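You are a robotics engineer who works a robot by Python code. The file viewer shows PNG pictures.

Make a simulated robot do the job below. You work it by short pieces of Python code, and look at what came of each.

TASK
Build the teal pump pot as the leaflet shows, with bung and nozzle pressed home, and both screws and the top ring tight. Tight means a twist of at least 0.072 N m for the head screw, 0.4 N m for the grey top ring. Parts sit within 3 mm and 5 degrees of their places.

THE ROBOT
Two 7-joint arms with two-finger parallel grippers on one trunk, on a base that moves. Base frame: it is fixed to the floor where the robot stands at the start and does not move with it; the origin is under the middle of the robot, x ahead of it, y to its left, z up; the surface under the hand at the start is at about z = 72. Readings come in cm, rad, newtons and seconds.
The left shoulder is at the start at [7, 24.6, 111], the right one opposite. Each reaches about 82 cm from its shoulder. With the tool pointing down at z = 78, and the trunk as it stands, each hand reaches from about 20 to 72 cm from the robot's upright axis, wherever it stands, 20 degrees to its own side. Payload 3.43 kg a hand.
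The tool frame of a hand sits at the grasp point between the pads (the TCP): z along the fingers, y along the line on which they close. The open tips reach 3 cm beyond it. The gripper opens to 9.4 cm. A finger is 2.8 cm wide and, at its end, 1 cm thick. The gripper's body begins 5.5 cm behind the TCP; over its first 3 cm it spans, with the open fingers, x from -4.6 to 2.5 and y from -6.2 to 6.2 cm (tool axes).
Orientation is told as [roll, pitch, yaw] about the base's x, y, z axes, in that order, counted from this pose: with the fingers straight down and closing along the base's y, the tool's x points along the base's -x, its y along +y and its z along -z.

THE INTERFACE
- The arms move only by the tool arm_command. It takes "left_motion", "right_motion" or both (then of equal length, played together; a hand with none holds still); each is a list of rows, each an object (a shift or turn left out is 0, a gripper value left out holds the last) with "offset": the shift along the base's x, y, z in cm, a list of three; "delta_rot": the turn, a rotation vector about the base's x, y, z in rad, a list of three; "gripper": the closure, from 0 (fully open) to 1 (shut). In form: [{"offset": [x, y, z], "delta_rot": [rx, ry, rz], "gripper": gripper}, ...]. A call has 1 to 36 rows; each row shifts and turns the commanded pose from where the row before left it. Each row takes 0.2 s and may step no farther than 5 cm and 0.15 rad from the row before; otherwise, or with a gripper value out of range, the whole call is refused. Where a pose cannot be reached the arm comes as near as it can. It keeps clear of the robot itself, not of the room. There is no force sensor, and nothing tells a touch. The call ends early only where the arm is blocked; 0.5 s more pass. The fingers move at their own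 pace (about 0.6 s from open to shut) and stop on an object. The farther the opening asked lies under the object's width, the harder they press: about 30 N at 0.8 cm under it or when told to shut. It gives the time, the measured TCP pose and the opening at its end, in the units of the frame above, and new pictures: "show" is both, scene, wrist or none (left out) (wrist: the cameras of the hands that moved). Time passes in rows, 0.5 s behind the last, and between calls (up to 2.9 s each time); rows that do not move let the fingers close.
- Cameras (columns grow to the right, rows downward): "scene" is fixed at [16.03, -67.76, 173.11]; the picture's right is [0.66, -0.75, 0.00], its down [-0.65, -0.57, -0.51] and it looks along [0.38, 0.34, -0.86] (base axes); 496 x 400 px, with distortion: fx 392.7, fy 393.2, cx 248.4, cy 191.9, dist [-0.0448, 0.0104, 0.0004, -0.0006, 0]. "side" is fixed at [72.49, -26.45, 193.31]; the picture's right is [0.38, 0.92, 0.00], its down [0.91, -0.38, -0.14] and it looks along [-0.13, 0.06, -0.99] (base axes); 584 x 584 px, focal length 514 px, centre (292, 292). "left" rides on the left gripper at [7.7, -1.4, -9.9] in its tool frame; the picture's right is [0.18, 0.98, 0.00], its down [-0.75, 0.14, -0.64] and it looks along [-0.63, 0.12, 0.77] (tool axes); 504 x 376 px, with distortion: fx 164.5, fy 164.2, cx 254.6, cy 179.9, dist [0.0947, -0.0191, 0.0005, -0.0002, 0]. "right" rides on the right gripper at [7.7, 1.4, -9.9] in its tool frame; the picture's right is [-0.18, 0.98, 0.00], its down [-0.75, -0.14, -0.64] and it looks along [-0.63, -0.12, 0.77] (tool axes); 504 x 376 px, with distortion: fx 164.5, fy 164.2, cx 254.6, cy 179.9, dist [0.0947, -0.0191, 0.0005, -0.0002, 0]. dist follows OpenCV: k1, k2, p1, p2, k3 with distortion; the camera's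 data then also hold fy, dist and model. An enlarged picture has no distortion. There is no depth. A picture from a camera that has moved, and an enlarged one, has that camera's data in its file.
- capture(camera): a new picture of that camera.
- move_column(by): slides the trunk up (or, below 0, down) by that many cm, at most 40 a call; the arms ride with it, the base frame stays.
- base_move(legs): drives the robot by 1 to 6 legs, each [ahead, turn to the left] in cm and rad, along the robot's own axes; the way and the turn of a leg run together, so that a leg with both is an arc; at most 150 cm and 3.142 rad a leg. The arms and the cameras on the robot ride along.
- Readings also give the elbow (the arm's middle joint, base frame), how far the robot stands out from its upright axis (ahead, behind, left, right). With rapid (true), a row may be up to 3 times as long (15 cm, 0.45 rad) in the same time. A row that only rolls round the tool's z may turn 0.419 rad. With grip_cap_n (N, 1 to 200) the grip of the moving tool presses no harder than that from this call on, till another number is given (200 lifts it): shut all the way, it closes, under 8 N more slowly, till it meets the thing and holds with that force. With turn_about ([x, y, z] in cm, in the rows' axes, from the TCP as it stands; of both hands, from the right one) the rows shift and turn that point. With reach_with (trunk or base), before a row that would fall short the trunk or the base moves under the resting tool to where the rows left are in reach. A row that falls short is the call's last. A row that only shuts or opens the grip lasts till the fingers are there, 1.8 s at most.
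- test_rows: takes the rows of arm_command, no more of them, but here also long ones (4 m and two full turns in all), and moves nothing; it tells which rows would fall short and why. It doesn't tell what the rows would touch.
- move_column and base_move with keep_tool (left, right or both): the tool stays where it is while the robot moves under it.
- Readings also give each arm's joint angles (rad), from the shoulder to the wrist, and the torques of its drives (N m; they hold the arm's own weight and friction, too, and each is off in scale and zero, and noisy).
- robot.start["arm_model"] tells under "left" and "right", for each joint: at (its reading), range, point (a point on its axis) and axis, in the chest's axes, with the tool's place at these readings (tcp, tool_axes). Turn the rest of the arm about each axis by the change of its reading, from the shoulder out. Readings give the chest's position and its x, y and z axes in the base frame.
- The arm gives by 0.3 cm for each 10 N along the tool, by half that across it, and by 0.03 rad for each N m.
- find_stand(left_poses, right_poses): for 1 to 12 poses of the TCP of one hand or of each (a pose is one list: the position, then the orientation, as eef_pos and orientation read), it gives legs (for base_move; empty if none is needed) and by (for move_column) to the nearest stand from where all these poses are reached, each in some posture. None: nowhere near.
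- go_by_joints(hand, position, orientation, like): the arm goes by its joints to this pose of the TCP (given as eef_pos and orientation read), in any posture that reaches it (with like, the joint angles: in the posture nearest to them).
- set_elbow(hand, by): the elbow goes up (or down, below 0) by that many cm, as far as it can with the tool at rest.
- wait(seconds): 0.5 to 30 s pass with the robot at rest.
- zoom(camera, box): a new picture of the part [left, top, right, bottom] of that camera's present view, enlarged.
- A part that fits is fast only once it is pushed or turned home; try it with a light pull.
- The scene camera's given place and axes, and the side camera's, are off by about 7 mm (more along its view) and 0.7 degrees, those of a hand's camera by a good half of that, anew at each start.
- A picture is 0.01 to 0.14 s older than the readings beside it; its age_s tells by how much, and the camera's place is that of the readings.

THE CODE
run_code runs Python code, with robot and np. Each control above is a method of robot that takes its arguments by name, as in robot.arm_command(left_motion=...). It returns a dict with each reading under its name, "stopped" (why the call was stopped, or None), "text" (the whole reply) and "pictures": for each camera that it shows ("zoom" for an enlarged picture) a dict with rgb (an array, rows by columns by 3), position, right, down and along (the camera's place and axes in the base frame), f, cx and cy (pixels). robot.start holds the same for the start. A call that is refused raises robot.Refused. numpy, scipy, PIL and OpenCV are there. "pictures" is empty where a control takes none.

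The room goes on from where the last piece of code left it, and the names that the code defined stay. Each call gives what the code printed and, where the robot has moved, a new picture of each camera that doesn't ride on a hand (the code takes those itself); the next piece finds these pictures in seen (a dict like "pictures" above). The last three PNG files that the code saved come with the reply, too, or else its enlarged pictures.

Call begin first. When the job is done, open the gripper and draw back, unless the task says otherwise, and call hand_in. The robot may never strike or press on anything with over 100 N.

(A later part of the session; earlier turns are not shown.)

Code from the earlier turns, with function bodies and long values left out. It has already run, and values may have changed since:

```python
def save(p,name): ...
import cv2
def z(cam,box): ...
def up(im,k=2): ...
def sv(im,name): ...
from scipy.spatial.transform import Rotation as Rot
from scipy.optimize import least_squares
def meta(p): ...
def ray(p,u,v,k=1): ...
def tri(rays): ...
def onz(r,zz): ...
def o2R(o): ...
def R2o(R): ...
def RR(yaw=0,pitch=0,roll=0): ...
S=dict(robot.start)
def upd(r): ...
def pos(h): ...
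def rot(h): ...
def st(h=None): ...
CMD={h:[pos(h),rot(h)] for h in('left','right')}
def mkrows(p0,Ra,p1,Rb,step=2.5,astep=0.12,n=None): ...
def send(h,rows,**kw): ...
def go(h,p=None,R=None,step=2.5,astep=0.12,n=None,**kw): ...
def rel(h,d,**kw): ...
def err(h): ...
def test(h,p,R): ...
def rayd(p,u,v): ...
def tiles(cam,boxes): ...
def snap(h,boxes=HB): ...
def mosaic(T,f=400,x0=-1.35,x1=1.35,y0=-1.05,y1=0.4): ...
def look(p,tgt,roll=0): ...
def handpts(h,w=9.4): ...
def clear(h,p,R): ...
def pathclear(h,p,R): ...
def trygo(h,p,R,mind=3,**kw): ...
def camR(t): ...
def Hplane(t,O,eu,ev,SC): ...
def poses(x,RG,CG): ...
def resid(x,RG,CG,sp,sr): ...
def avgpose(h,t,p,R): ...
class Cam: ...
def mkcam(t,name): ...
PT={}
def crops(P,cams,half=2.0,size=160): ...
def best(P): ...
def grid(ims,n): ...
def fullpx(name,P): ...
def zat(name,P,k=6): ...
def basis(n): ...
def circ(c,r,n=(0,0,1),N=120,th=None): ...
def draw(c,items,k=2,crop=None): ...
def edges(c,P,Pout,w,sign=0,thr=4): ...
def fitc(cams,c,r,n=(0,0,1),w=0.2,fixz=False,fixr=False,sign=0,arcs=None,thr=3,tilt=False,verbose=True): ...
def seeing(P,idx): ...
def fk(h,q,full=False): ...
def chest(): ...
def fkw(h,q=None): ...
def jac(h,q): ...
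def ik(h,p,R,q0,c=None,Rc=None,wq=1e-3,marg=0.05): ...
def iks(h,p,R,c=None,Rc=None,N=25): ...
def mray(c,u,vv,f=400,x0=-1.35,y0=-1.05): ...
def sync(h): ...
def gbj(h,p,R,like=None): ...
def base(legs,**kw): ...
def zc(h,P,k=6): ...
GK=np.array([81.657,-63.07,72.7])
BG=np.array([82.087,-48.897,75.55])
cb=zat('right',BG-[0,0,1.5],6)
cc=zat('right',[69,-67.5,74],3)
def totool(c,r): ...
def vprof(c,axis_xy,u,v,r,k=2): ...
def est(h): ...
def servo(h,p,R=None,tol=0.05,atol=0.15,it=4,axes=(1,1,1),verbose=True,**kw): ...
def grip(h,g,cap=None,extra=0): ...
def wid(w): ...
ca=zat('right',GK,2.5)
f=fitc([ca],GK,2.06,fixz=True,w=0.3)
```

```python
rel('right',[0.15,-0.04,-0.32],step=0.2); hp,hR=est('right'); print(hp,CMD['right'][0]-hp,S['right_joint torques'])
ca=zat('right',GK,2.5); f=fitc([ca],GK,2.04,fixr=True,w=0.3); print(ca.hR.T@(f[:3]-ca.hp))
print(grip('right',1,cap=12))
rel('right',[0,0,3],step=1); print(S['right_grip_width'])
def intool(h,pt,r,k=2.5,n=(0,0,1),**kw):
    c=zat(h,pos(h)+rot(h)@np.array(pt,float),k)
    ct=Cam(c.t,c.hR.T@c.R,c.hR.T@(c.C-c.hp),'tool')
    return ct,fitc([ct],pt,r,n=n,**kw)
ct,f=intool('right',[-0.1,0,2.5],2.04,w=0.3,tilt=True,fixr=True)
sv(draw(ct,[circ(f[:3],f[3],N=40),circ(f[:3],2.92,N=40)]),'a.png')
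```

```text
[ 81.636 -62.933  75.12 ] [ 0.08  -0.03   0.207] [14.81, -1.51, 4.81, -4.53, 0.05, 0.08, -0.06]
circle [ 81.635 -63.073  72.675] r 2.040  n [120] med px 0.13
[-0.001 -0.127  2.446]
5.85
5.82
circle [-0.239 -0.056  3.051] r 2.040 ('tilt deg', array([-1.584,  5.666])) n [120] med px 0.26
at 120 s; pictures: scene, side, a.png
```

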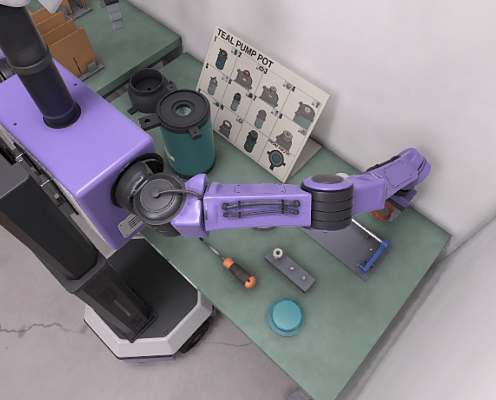

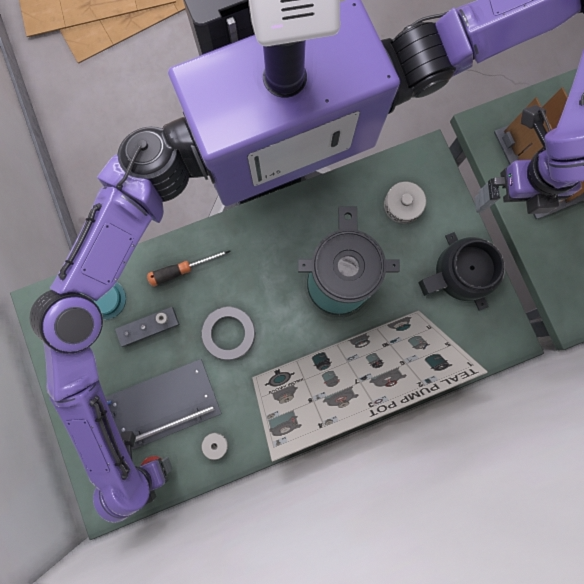

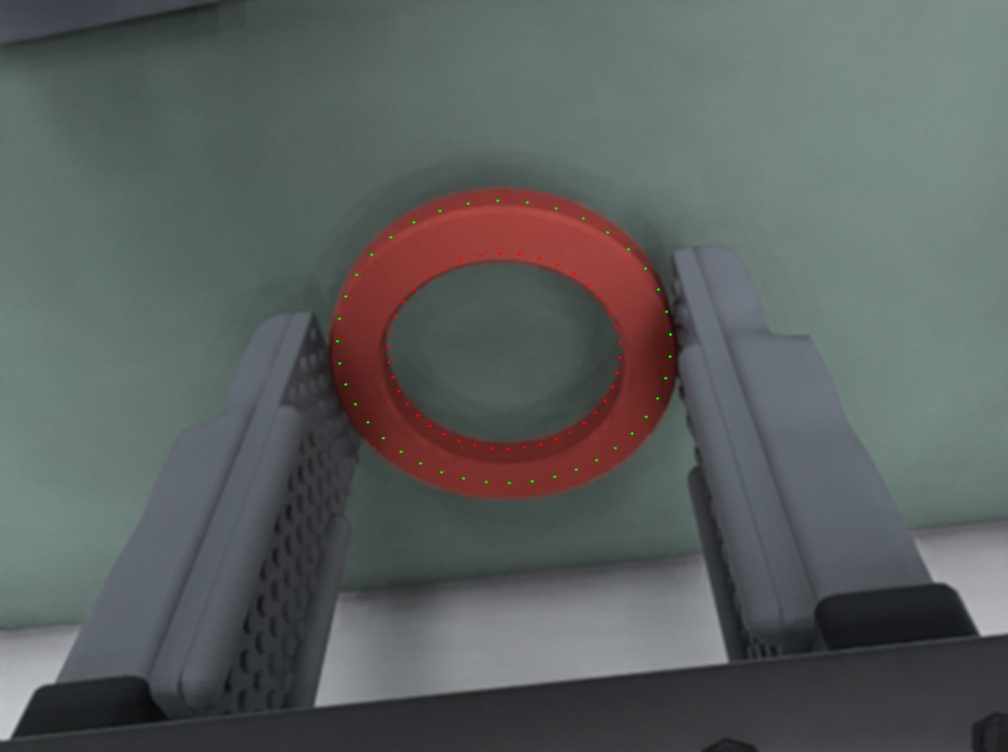

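```python
f=fitc([ct],[0,-0.03,2.45],2.04,w=0.08,fixr=True); f=fitc([ct],[0,-0.03,2.45],2.92,w=0.08,fixr=True); GKT=f[:3]
PC=np.array([58.968,-8.761,95.41]); POT=PC[:2].copy()
go('right',[78,-60,88],step=3)
print(trygo('right',[62,-45,104],RR(30),step=3))
print(trygo('right',[59,-20,104],RR(60),step=3))
print(trygo('right',[58.97,-8.76,102],RR(60),step=2,mind=2))
st('right'); print(err('right'))
ca=zat('right',PC,2.5); f=fitc([ca],PC,6.185,fixz=True,w=0.2)
sv(draw(ca,[circ(PC,3.11,N=60),circ(PC+[0,0,.61],6.185),circ(ca.hp+ca.hR@GKT,2.92,N=40)]),'a.png')
```

```text
circle [-0.017 -0.006  2.351] r 2.040  n [116] med px 0.22
circle [-0.006 -0.006  2.319] r 2.920  n [105] med px 0.21
True
True
True
right [ 58.84  -8.53 102.03] [ 0.06 -0.06 59.93] w 5.82 q [ 2.349  0.295  1.236  2.025 -0.48  -1.459  0.859] tq [10.29  2.82  6.37 -5.01 -0.08  0.15 -0.05] elb [53.67, -40.88, 130.39]
(array([-0.13,  0.23,  0.03]), array([ 0.078,  0.021, -0.069]))
circle [59.044 -8.7   95.41 ] r 6.292  n [56] med px 0.52
at 128 s; pictures: scene, side, a.png
```

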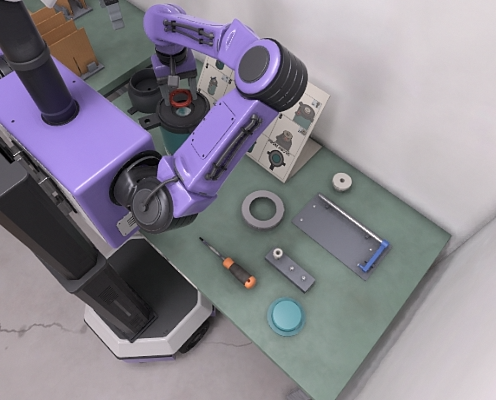

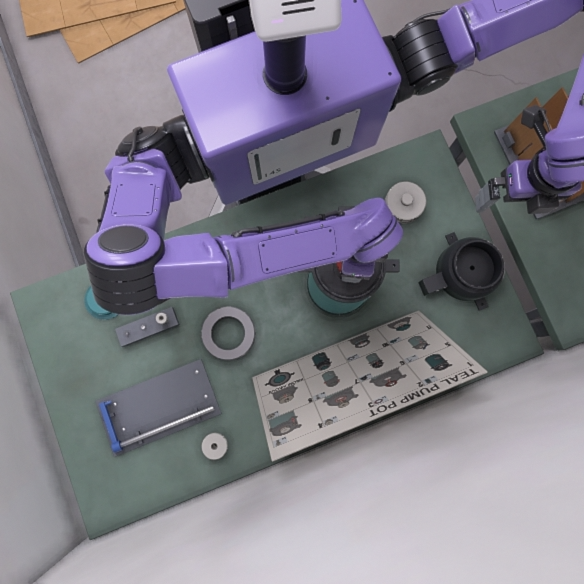

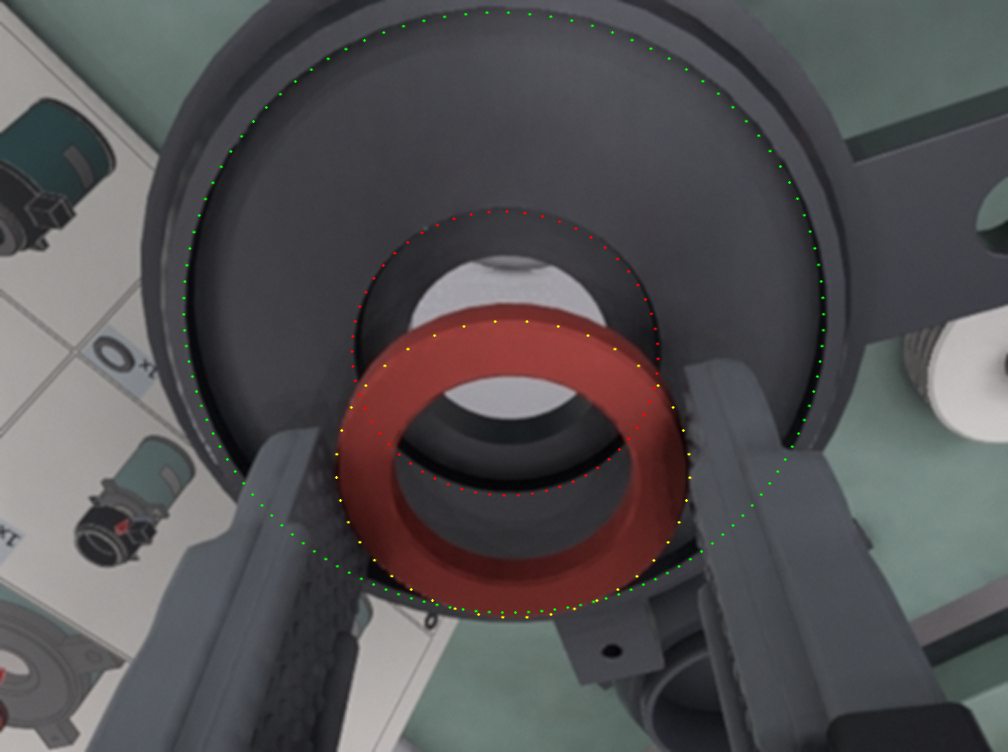

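```python
from scipy.spatial import ConvexHull
def hullmask(c,Ps,m=None,dil=3):
    if m is None: m=np.zeros(c.rgb.shape[:2],np.uint8)
    for P in Ps:
        P=np.asarray(P); P=P[c.depth(P)>0.5]
        if len(P)<3: continue
        U=np.clip(c.proj(P),-1e4,1e4).astype(np.int32); cv2.fillConvexPoly(m,cv2.convexHull(U),1)
    return cv2.dilate(m,np.ones((2*dil+1,2*dil+1),np.uint8))
def box(x,y,zz): return np.array([[a,b,c] for a in x for b in y for c in zz],float)
def handmask(c,extra=(),h=None):
    h=h or c.name; w=S[h+'_grip_width']/2
    hp,hR=(c.hp,c.hR) if h==c.name else (pos(h),rot(h))
    B=[box((-1.5,1.5),(s*(w-0.1),s*(w+1.15)),(3.05,0)) for s in(1,-1)]+[box((-1.6,1.6),(s*(w-0.1),s*(w+1.9)),(1.2,-5.5)) for s in(1,-1)]+[box((-4.6,2.5),(-6.2,6.2),(-5.4,-8.5))]
    return hullmask(c,[hp+b@hR.T for b in B+list(extra)])
def fitm(cams,circles,w=0.2,free=(0,1,2),masks=None,piv=None,thr=3,verbose=True,ws=(1,0.6,0.35)):
    piv=np.array(circles[0][0],float) if piv is None else np.array(piv,float)
    Ps=[];Po=[]
    for ce in circles:
        n=ce[2] if len(ce)>2 else (0,0,1); N=int(np.clip(ce[1]*40,40,200))
        Ps.append(circ(ce[0],ce[1],n,N)); Po.append(circ(ce[0],ce[1]+0.05,n,N))
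    x=np.zeros(6); free=list(free)
    def T(P,x): return (P-piv)@Rot.from_rotvec(x[3:]).as_matrix().T+piv+x[:3]
    for k in ws:
        E=[]
        for i,cm in enumerate(cams):
            for P,Q in zip(Ps,Po):
                P1=T(P,x)
                if cm.depth(P1).min()<1: continue
                U,Nn,ok=edges(cm,P1,T(Q,x),max(1.5,w*k*cm.f/cm.depth(P1.mean(0))),0,thr)
                if masks is not None and masks[i] is not None:
                    H,W=masks[i].shape; ok&=masks[i][np.clip(U[:,1].round().astype(int),0,H-1),np.clip(U[:,0].round().astype(int),0,W-1)]==0
                E.append((cm,P[ok],U[ok],Nn[ok]))
        def f(y):
            xx=x.copy();xx[free]=y
            return np.concatenate([((cm.proj(T(P,xx))-U)*Nn).sum(1) for cm,P,U,Nn in E])
        s=least_squares(f,x[free],loss='cauchy',f_scale=0.5); x[free]=s.x
    if verbose: print('fitm d',x[:3],'deg',np.degrees(x[3:]),'n',[len(e[1]) for e in E],'med px %.2f'%np.median(abs(s.fun)))
    return x,[T(P,x) for P in Ps]
ER=np.array([55.600,-16.797,95.42]);EL=np.array([62.325,-0.726,95.41]);SP=np.array([49.925,-4.965,95.40])
POTC=[(PC+[0,0,0.61],6.185),(PC,3.11),(ER,0.278),(EL,0.278),(SP,0.748)]
def cyl(c,r,z0,z1): return np.vstack([circ([c[0],c[1],z0],r,N=24),circ([c[0],c[1],z1],r,N=24)])
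def relpot(h,extra,circles=None,k=2.2,w=0.2,at=None,verbose=False,free=(0,1,2)):
    c=zat(h,PC if at is None else at,k); m=handmask(c,extra)
    x,P=fitm([c],circles or POTC,w,masks=[m],verbose=verbose,free=free)
    return c.hp-x[:3],c,P
EX=[cyl([0,0],3.0,2.3,3.1)]
hp,c,P=relpot('right',EX,verbose=True); print(hp,c.hp)
for d in [[0.1,0,0]]*3+[[-0.1,0,0]]*3+[[0,-0.1,0]]*3+[[0,0.1,0]]*2+[[0,0,-0.1]]*3:
    rel('right',d); hp,c,P=relpot('right',EX); print(CMD['right'][0],'true',hp,'read',c.hp,'diff',hp-CMD['right'][0])
sv(draw(c,P),'a.png')
```

```text
fitm d [-0.092 -0.019 -0.036] deg [0. 0. 0.] n [114, 59, 0, 40, 40] med px 0.22
[ 58.906  -8.58  102.014] [ 58.814  -8.599 101.977]
[ 59.07  -8.76 102.  ] true [ 59.054  -8.737 102.003] read [ 58.99   -8.71  101.991] diff [-0.016  0.023  0.003]
[ 59.17  -8.76 102.  ] true [ 59.201  -8.744 101.904] read [ 59.139  -8.836 101.9  ] diff [ 0.031  0.016 -0.096]
[ 59.27  -8.76 102.  ] true [ 59.269  -8.76  101.945] read [ 59.242  -8.802 101.961] diff [-0.001 -0.    -0.055]
[ 59.17  -8.76 102.  ] true [ 59.224  -8.801 101.954] read [ 59.141  -8.83  101.876] diff [ 0.054 -0.041 -0.046]
[ 59.07  -8.76 102.  ] true [ 59.109  -8.905 101.914] read [ 59.115  -8.932 101.892] diff [ 0.039 -0.145 -0.086]
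[ 58.97  -8.76 102.  ] true [ 58.928  -8.794 101.991] read [ 58.948  -8.823 101.984] diff [-0.042 -0.034 -0.009]
[ 58.97  -8.86 102.  ] true [ 58.945  -8.909 101.979] read [ 58.928  -8.94  101.947] diff [-0.025 -0.049 -0.021]
[ 58.97  -8.96 102.  ] true [ 58.929  -9.05  101.973] read [ 58.948  -9.125 101.948] diff [-0.041 -0.09  -0.027]
[ 58.97  -9.06 102.  ] true [ 58.87   -9.132 102.047] read [ 58.847  -9.181 102.051] diff [-0.1   -0.072  0.047]
[ 58.97  -8.96 102.  ] true [ 58.846  -9.156 102.002] read [ 58.827  -9.202 102.011] diff [-0.124 -0.196  0.002]
[ 58.97  -8.86 102.  ] true [ 58.875  -8.968 101.978] read [ 58.877  -9.003 102.02 ] diff [-0.095 -0.108 -0.022]
[ 58.97  -8.86 101.9 ] true [ 58.898  -8.948 101.875] read [ 58.858  -8.936 101.867] diff [-0.072 -0.088 -0.025]
[ 58.97  -8.86 101.8 ] true [ 58.977  -9.013 101.743] read [ 58.917  -9.069 101.732] diff [ 0.007 -0.153 -0.057]
[ 58.97  -8.86 101.7 ] true [ 58.912  -8.924 101.736] read [ 58.908  -8.97  101.605] diff [-0.058 -0.064  0.036]
at 137 s; pictures: scene, side, a.png
```

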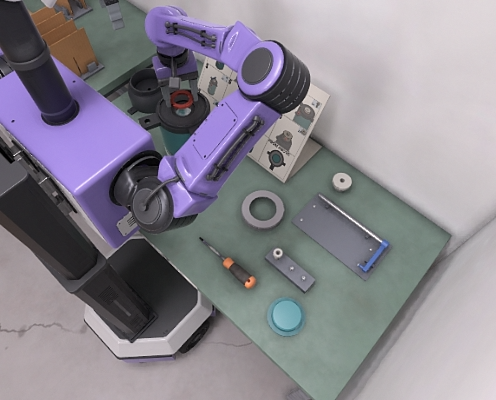

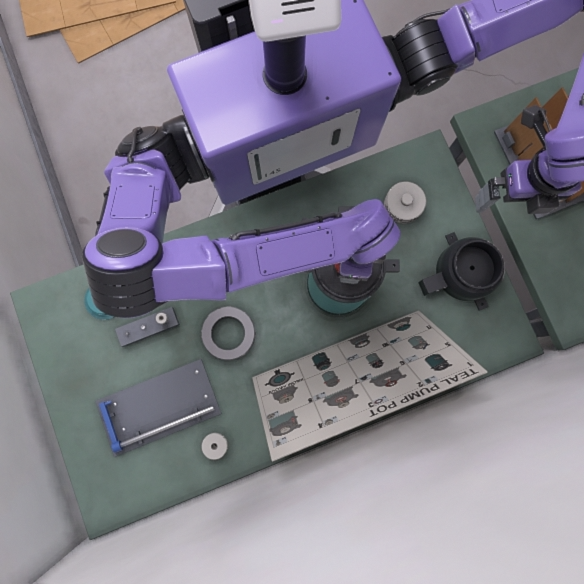

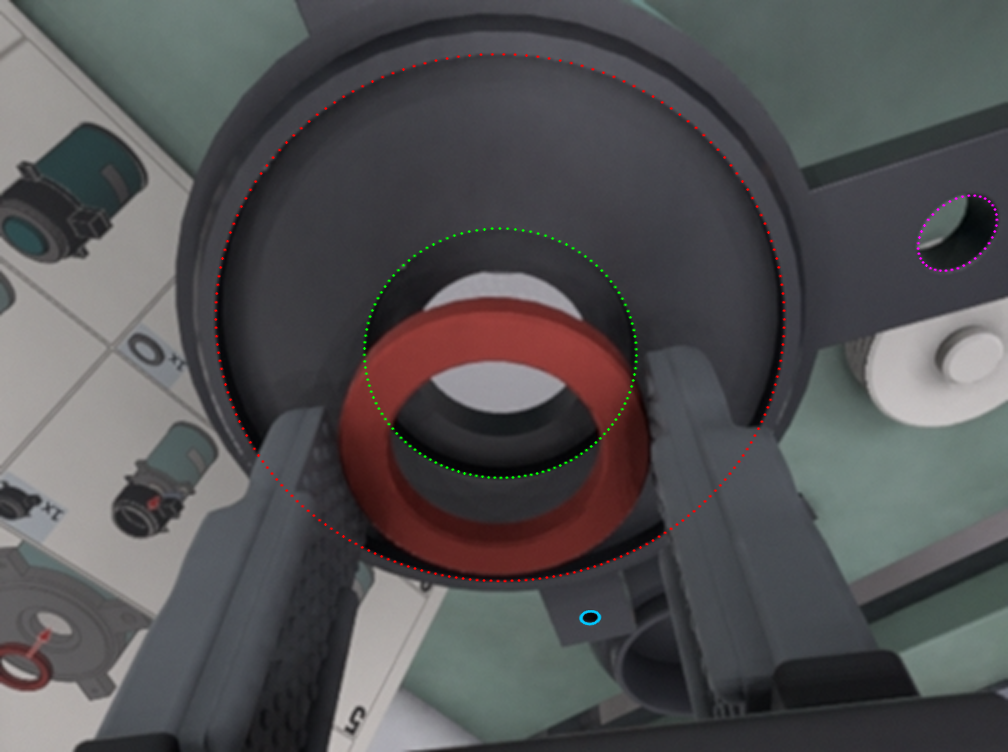

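```python
def vservo(h,meas,tgt,tol=0.05,ztol=0.08,it=8,gain=0.7,step=0.6):
    tgt=np.array(tgt,float)
    for k in range(it+1):
        p=meas(); e=tgt-p
        print('  vs',k,p,'e',e,'cmd',CMD[h][0])
        if np.linalg.norm(e[:2])<tol and abs(e[2])<ztol: return True
        if k<it:
            if np.linalg.norm(e)>1.5: raise RuntimeError('large error')
            rel(h,e*gain,step=step)
    return False
def mg():
    hp,c,P=relpot('right',EX); return hp+c.hR@np.array([0,0,3.0])
go('right',[59.0,-8.74,99.2],step=0.8)
vservo('right',mg,[PC[0],PC[1],96.0],tol=0.07,ztol=0.2)
rel('right',[0,0,-0.45])
ok_=vservo('right',mg,[PC[0],PC[1],95.52],tol=0.07,ztol=0.08)
print(ok_,S['right_joint torques'])
hp,c,P=relpot('right',EX); sv(draw(c,P),'a.png')
```

```text
vs 0 [59.063 -8.827 96.222] e [-0.095  0.066 -0.222] cmd [59.   -8.74 99.2 ]
  vs 1 [59.08  -8.82  96.106] e [-0.112  0.059 -0.106] cmd [58.933 -8.694 99.045]
  vs 2 [58.868 -8.84  95.978] e [0.1   0.079 0.022] cmd [58.855 -8.653 98.97 ]
  vs 3 [58.927 -8.797 95.961] e [0.041 0.036 0.039] cmd [58.925 -8.597 98.986]
  vs 0 [58.894 -8.66  95.632] e [ 0.074 -0.101 -0.112] cmd [58.925 -8.597 98.536]
  vs 1 [58.907 -8.794 95.502] e [0.061 0.033 0.018] cmd [58.976 -8.668 98.457]
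True [10.32, 3.34, 6.01, -4.01, -0.09, 0.12, -0.06]
at 140 s; pictures: scene, side, a.png
```

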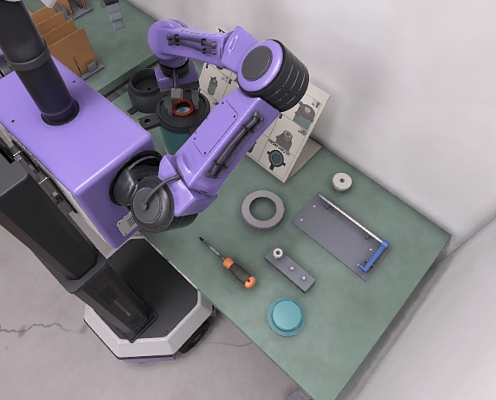

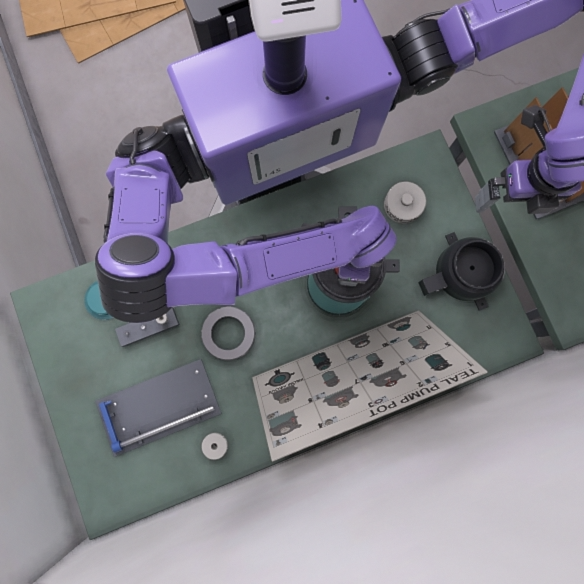

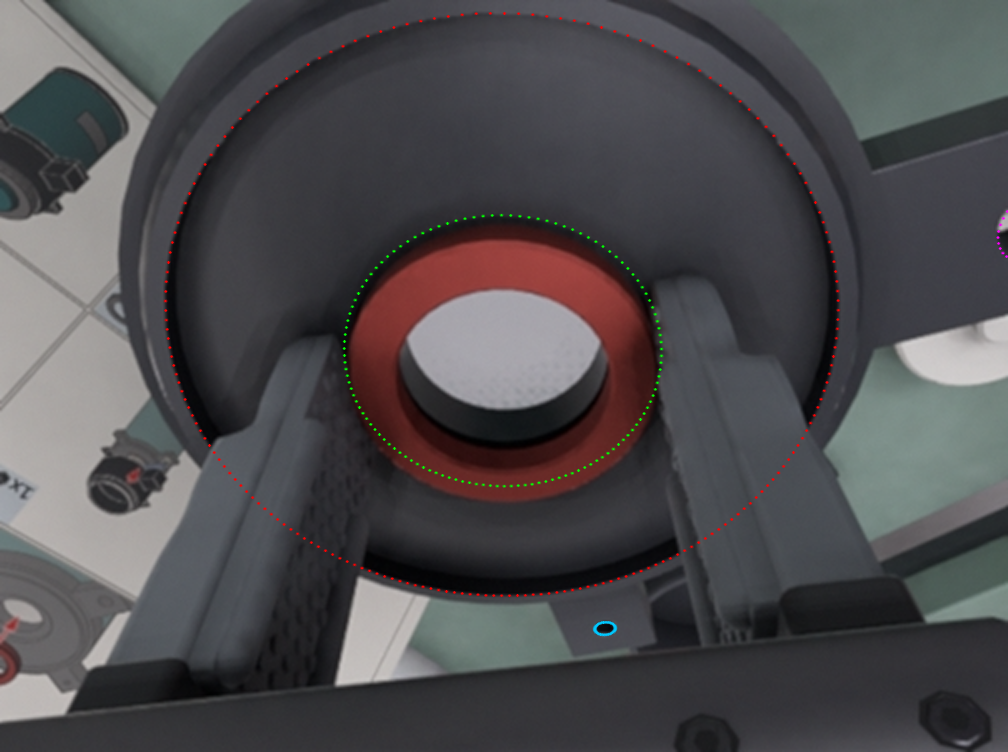

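```python
print(grip('right',wid(7.0)))
rel('right',[0,0,3],step=1)
hp,c,P=relpot('right',[cyl([0,0],0.1,2.3,3.1)],circles=[POTC[0]]+POTC[2:],verbose=True)
d=c.hp-hp
f=fitc([c],PC+d+[0,0,0.22],2.92,w=0.15,fixr=True,tilt=True); print(f[:3]-d-PC)
f2=fitc([c],PC+d+[0,0,0.22],2.04,w=0.1,fixr=True); print(f2[:3]-d-PC)
sv(draw(c,P+[circ(f[:3],f[3],N=40)]),'a.png')
c2=zat('scene',PC,6); sv(draw(c2,[circ(PC+[0,0,0.22],2.92,N=40)]),'b.png')
```

```text
7.05
fitm d [-0.01   0.034  0.049] deg [0. 0. 0.] n [150, 0, 40, 31] med px 0.15
circle [58.914 -8.781 95.884] r 2.920 ('tilt deg', array([ 0.505, -0.471])) n [120] med px 0.24
[-0.044 -0.054  0.425]
circle [58.919 -8.767 95.878] r 2.040  n [115] med px 0.02
[-0.039 -0.04   0.419]
at 142 s; pictures: scene, side, a.png, b.png
```

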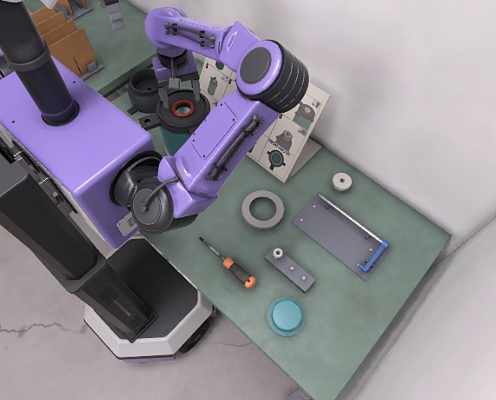

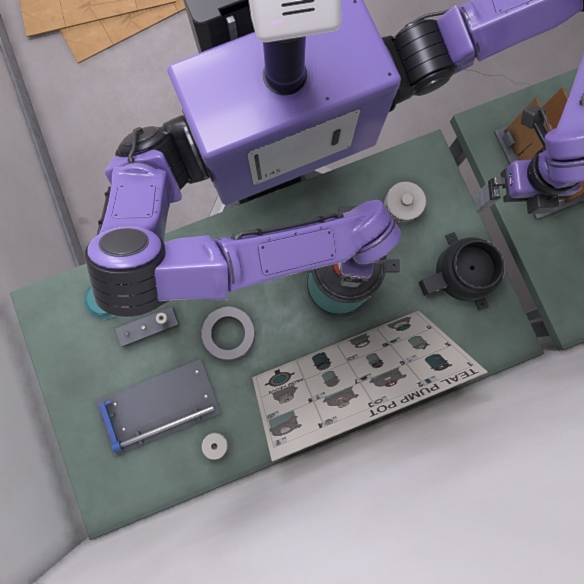

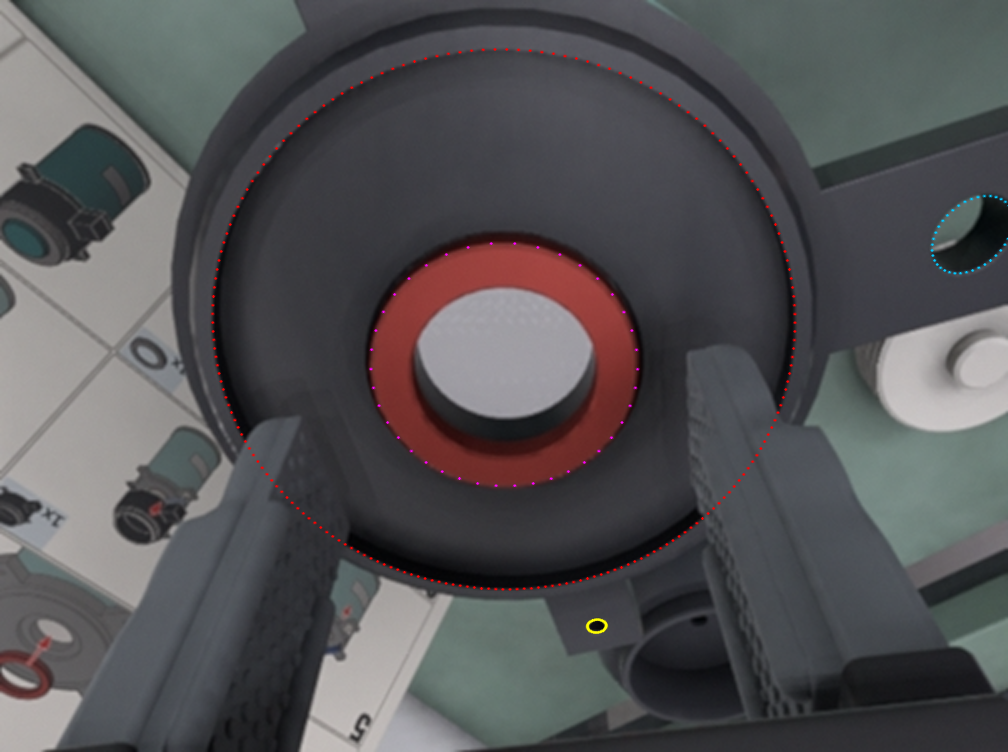

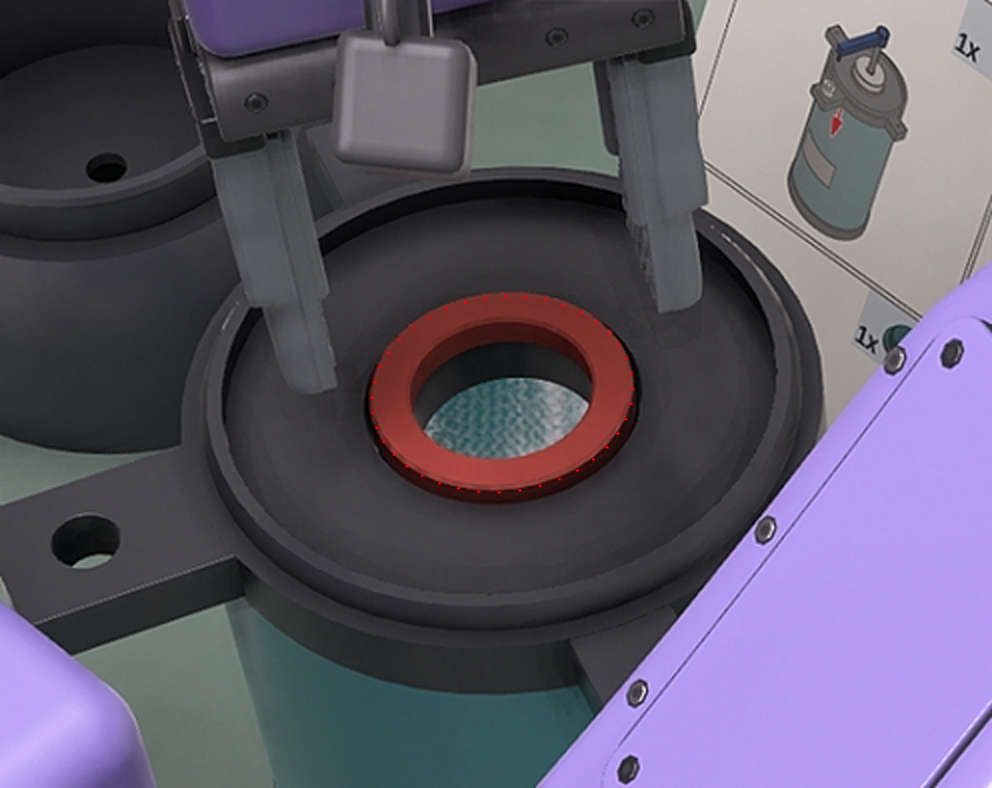

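```python
def shifted(c,d):
    return Cam(c.t,c.R,c.C-d,'shift')
cs_=shifted(c,d)
f=fitc([cs_,c2],PC+[0,0,0.3],2.93,w=0.1,tilt=True); print(f[:3]-PC)
go('right',[59,-15,105],step=2.5)
print(trygo('right',[64,-45,104],RR(20),step=3))
print(trygo('right',[80,-50,86],RR(-10),step=3))
grip('right',wid(7.6))
go('right',[82.07,-48.9,81],RR(-10),step=2)
c=zat('right',BG,3); f=fitc([c],BG,0.745,fixz=True,w=0.3); print(f[:3]-c.hp,c.hp-CMD['right'][0]); st('right')
sv(draw(c,[circ(f[:3],f[3],N=30),circ(f[:3]-[0,0,0.1],2.8,N=30)]),'a.png')
```

```text
circle [58.943 -8.786 95.771] r 2.936 ('tilt deg', array([ 0.172, -0.262])) n [120, 120] med px 0.24
[-0.025 -0.025  0.361]
True
True
circle [ 82.026 -48.925  75.55 ] r 0.743  n [120] med px 0.19
[ 0.017  0.018 -5.377] [-0.061 -0.043 -0.073]
right [ 82.08 -48.9   80.98] [  0.17   0.4  -10.31] w 7.63 q [ 1.836  0.887  0.826  1.344 -0.888 -1.299  0.859] tq [14.76 -2.76  6.66 -2.66 -0.08  0.1  -0.07] elb [52.7, -55.77, 114.29]
at 150 s; pictures: scene, side, a.png
```

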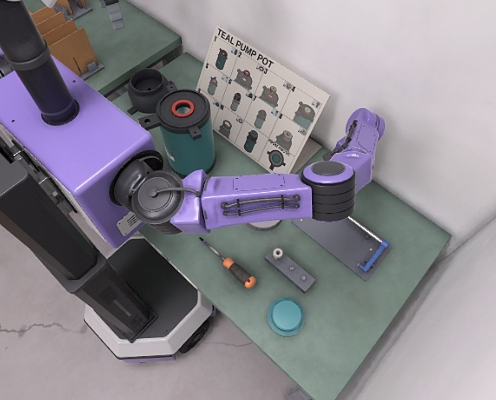

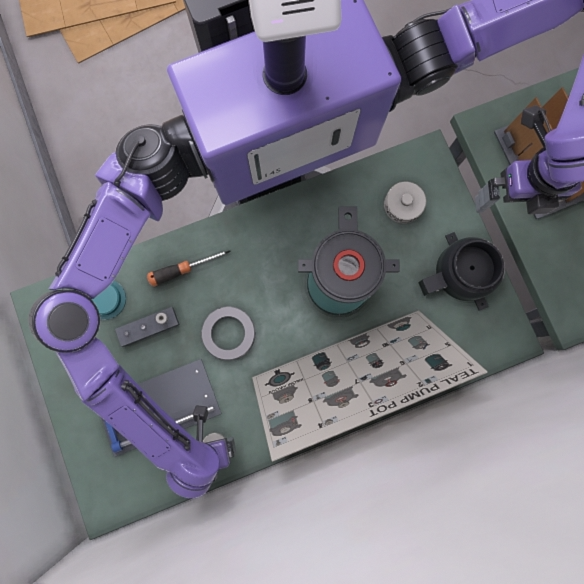

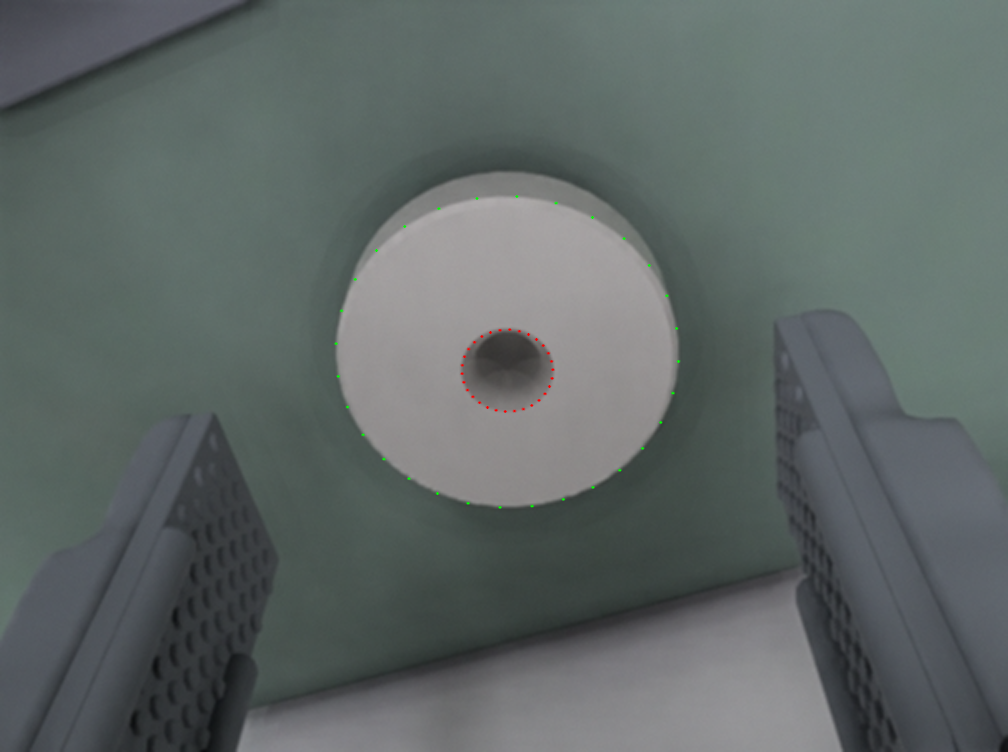

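```python
go('right',[82.1,-48.88,77.4],step=1)
servo('right',[82.05,-48.91,77.35],RR(-10),tol=0.1,atol=0.3,it=3)
print(grip('right',1,cap=30))
rel('right',[0,0,4],step=1); print(S['right_grip_width'])
ct,f=intool('right',[0,0,1.8],0.745,w=0.2,k=3)
x,P=fitm([ct],[(np.array([0,0,1.8]),0.745),(np.array([0,0,1.9]),2.8)],w=0.15,free=(0,1,2,3,4)); BT=np.array([0,0,1.8])+x[:3]; print(BT)
sv(draw(ct,P),'a.png')
print(trygo('right',[76,-48,90],RR(0),step=3))
print(trygo('right',[62,-42,106],RR(30),step=3))
print(trygo('right',[59,-20,106],RR(60),step=3))
print(trygo('right',[58.97,-8.72,103],RR(60),step=2,mind=2))
EX=[cyl([0,0],2.9,1.7,3.1),cyl([0,0],2.1,3,5.4)]
CIR=[POTC[0]]+POTC[2:]
hp,c,P=relpot('right',EX,circles=CIR,verbose=True); print(hp); sv(draw(c,P),'b.png')
c2=zat('scene',PC+[0,0,3],6); sv(draw(c2,[PC]),'c.png')
```

```text
servo 1 at [ 82.07  -48.893  77.319] err [-0.02  -0.017  0.031] [ 0.088  0.031 -0.242] cmd- [-0.03   0.071  0.061]
5.52
5.52
circle [-56.85  -12.367  82.786] r 6.218  n [113] med px 0.17
fitm d [-0.009 -0.019 -0.038] deg [-0.215  0.095  0.   ] n [38, 101] med px 0.13
[-0.009 -0.019  1.762]
skip (clearance) [76, -48, 90] {'pot': 24.6, 'leaf': 5.7, 'table': 6.4, 'wall': 2.4}
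False
skip (clearance) [62, -42, 106] {'pot': 17.3, 'leaf': 4.6, 'table': 6.4, 'wall': 2.4}
False
skip (clearance) [59, -20, 106] {'pot': 1.7, 'leaf': 0.8, 'table': 6.4, 'wall': 2.4}
False
skip (clearance) [58.97, -8.72, 103] {'pot': 0.0, 'leaf': 0.0, 'table': 6.4, 'wall': 2.4}
False
Traceback (most recent call last):
  File "code35", line 14, in <module>
    hp,c,P=relpot('right',EX,circles=CIR,verbose=True); print(hp); sv(draw(c,P),'b.png')
           ~~~~~~^^^^^^^^^^^^^^^^^^^^^^^^^^^^^^^^^^^^^
  File "code31", line 44, in relpot
    x,P=fitm([c],circles or POTC,w,masks=[m],verbose=verbose,free=free)
        ~~~~^^^^^^^^^^^^^^^^^^^^^^^^^^^^^^^^^^^^^^^^^^^^^^^^^^^^^^^^^^^
  File "code31", line 36, in fitm
    s=least_squares(f,x[free],loss='cauchy',f_scale=0.5); x[free]=s.x
  File "code31", line 35, in f
    return np.concatenate([((cm.proj(T(P,xx))-U)*Nn).sum(1) for cm,P,U,Nn in E])
           ~~~~~~~~~~~~~~^^^^^^^^^^^^^^^^^^^^^^^^^^^^^^^^^^^^^^^^^^^^^^^^^^^^^^^
ValueError: need at least one array to concatenate
at 154 s; pictures: scene, side, a.png
```

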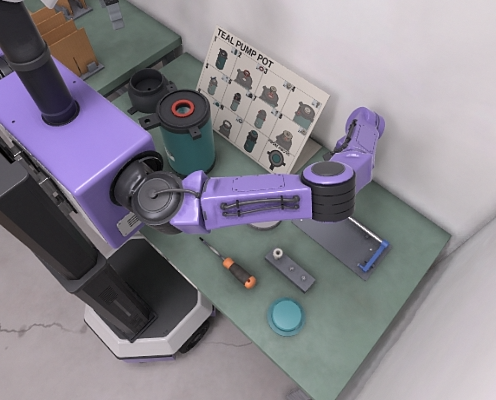

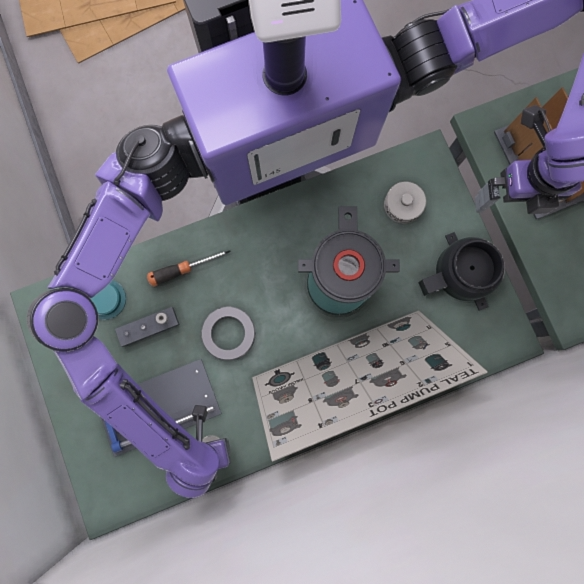

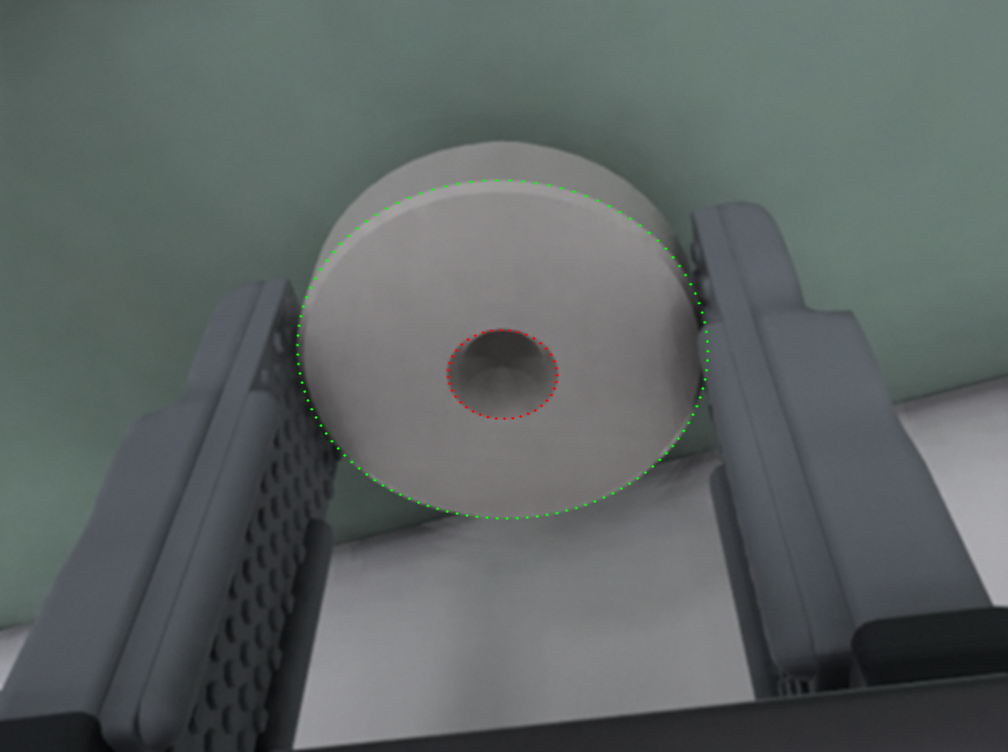

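```python
def safe(h,p,R=None,mind=2,**kw):
    R=CMD[h][1] if R is None else R
    if not trygo(h,p,R,mind=mind,**kw): raise RuntimeError('not safe')
safe('right',[76,-48,90],RR(0),step=3)
safe('right',[62,-42,106],RR(30),step=3)
safe('right',[59,-20,106],RR(60),step=3)
safe('right',[58.97,-8.72,103],RR(60),step=2)
EX=[cyl([0,0],2.9,1.7,3.1),cyl([0,0],2.1,3,5.4)]
CIR=[POTC[0]]+POTC[2:]
hp,c,P=relpot('right',EX,circles=CIR,verbose=True); print(hp); sv(draw(c,P),'b.png')
c2=zat('scene',PC+[0,0,3],6); sv(draw(c2,[PC]),'c.png')
```

```text
fitm d [-0.006 -0.109 -0.07 ] deg [0. 0. 0.] n [112, 0, 32, 39] med px 0.25
[ 58.949  -8.667 102.864]
at 162 s; pictures: scene, side, b.png, c.png
```

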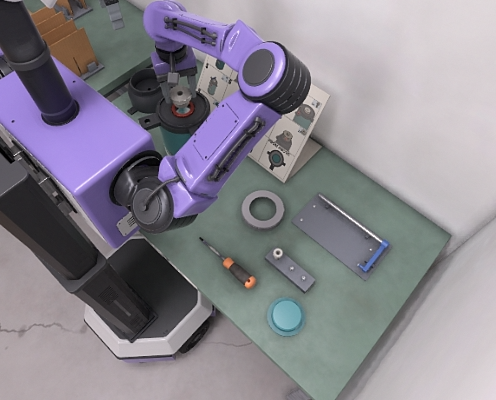

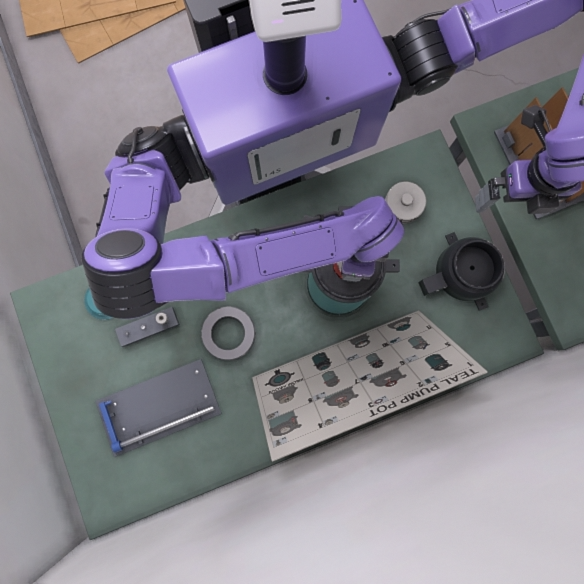

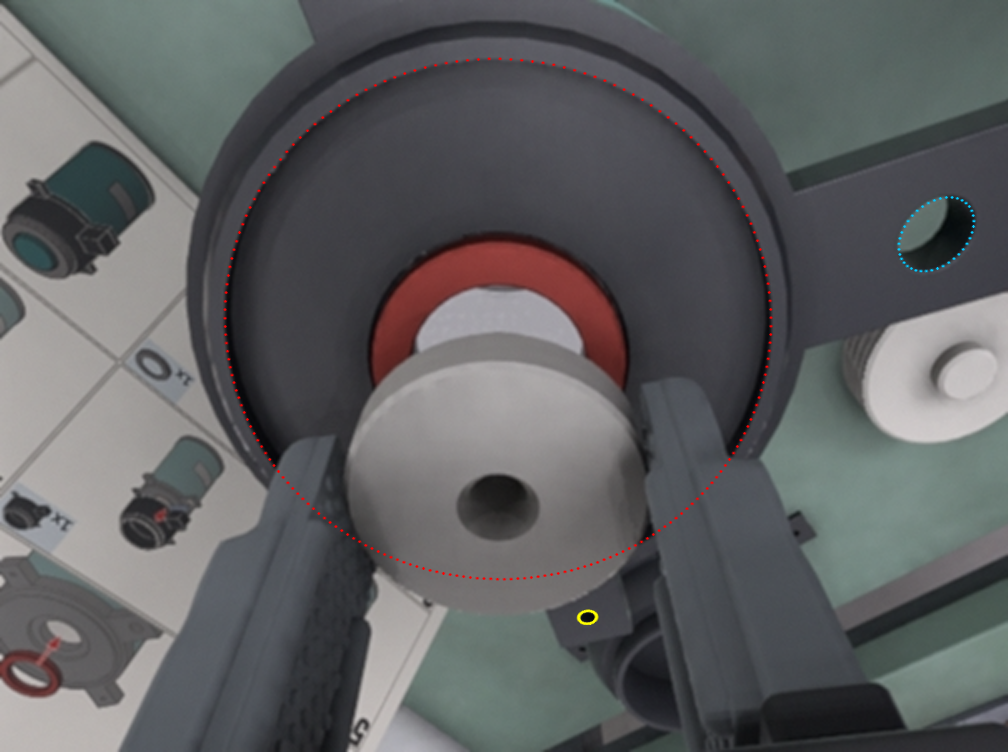

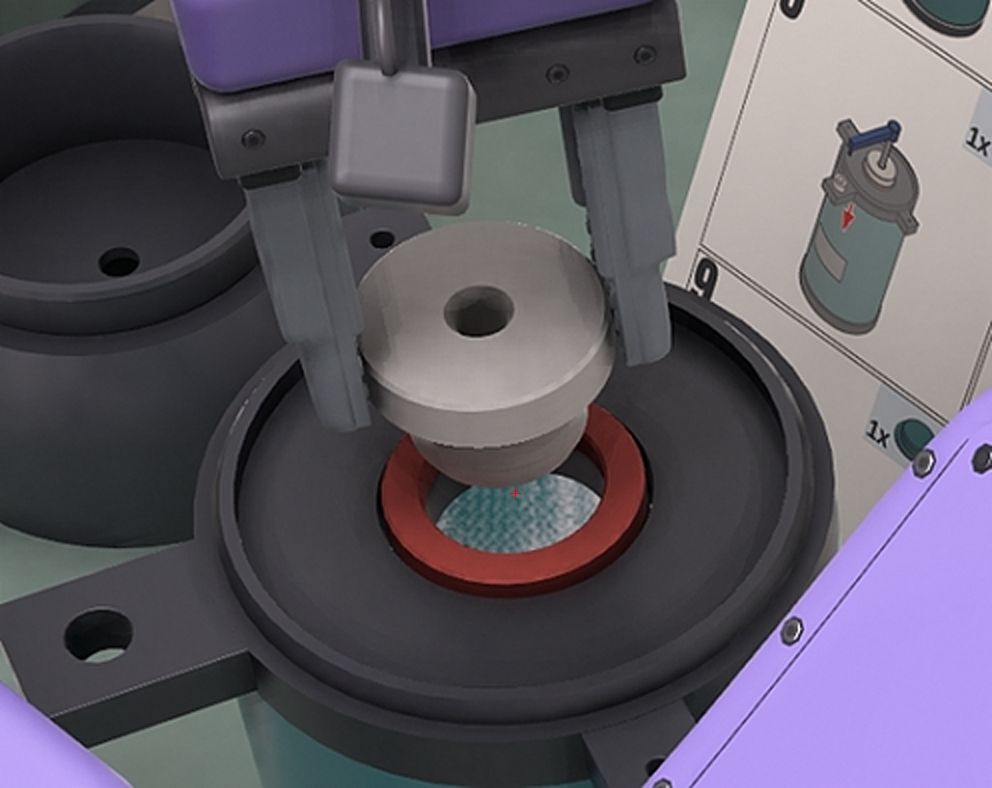

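```python
def tq(h): return np.array(S[h+'_joint torques'])
def force(h,t0):
    J=jac(h,np.array(S[h+'_joint angles'])); Rc=chest()[1]
    Wt=np.array([1,1,1.5,1.5,6,6,8.]); F=np.linalg.lstsq((J[:3].T/100)*Wt[:,None],-(tq(h)-t0)*Wt,rcond=None)[0]
    return Rc@F
def mb():
    hp,c,P=relpot('right',EX,circles=CIR); return hp+c.hR@np.array([-0.01,-0.02,5.26])
go('right',[58.98,-8.78,101.6],step=0.7)
vservo('right',mb,[58.955,-8.772,96.2],tol=0.06,ztol=0.2)
t0=tq('right')
for k in range(7):
    rel('right',[0,0,-0.4]); p=mb(); F=force('right',t0); give=p[2]+5.26-CMD['right'][0][2]
    print(p,'give %.2f'%give,F)
    if give>0.3 or F[2]>12: break
hp,c,P=relpot('right',EX,circles=CIR,verbose=True); sv(draw(c,P),'b.png')
c2=zat('scene',PC+[0,0,3],6); sv(draw(c2,[PC]),'c.png')
```

```text
vs 0 [59.01  -8.733 96.4  ] e [-0.055 -0.039 -0.2  ] cmd [ 58.98  -8.78 101.6 ]
  vs 1 [58.991 -8.858 96.142] e [-0.036  0.086  0.058] cmd [ 58.942  -8.807 101.46 ]
  vs 2 [58.952 -8.811 96.181] e [0.003 0.039 0.019] cmd [ 58.916  -8.747 101.501]
[58.896 -8.827 95.776] give -0.07 [-0.543 -1.013  3.146]
[58.945 -8.733 95.385] give -0.06 [-0.567 -1.219  2.872]
[58.95  -8.752 95.034] give -0.01 [-0.455 -1.071  2.796]
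[58.928 -8.808 94.59 ] give -0.05 [ 0.03  -0.713  1.141]
[58.862 -8.808 94.199] give -0.04 [0.025 0.117 1.359]
[58.861 -8.81  93.835] give -0.01 [0.672 0.234 2.173]
[58.865 -8.81  93.609] give 0.17 [-0.246 -2.069  9.906]
fitm d [-0.05  -0.014  0.058] deg [0. 0. 0.] n [138, 0, 39, 10] med px 0.21
at 169 s; pictures: scene, side, b.png, c.png
```

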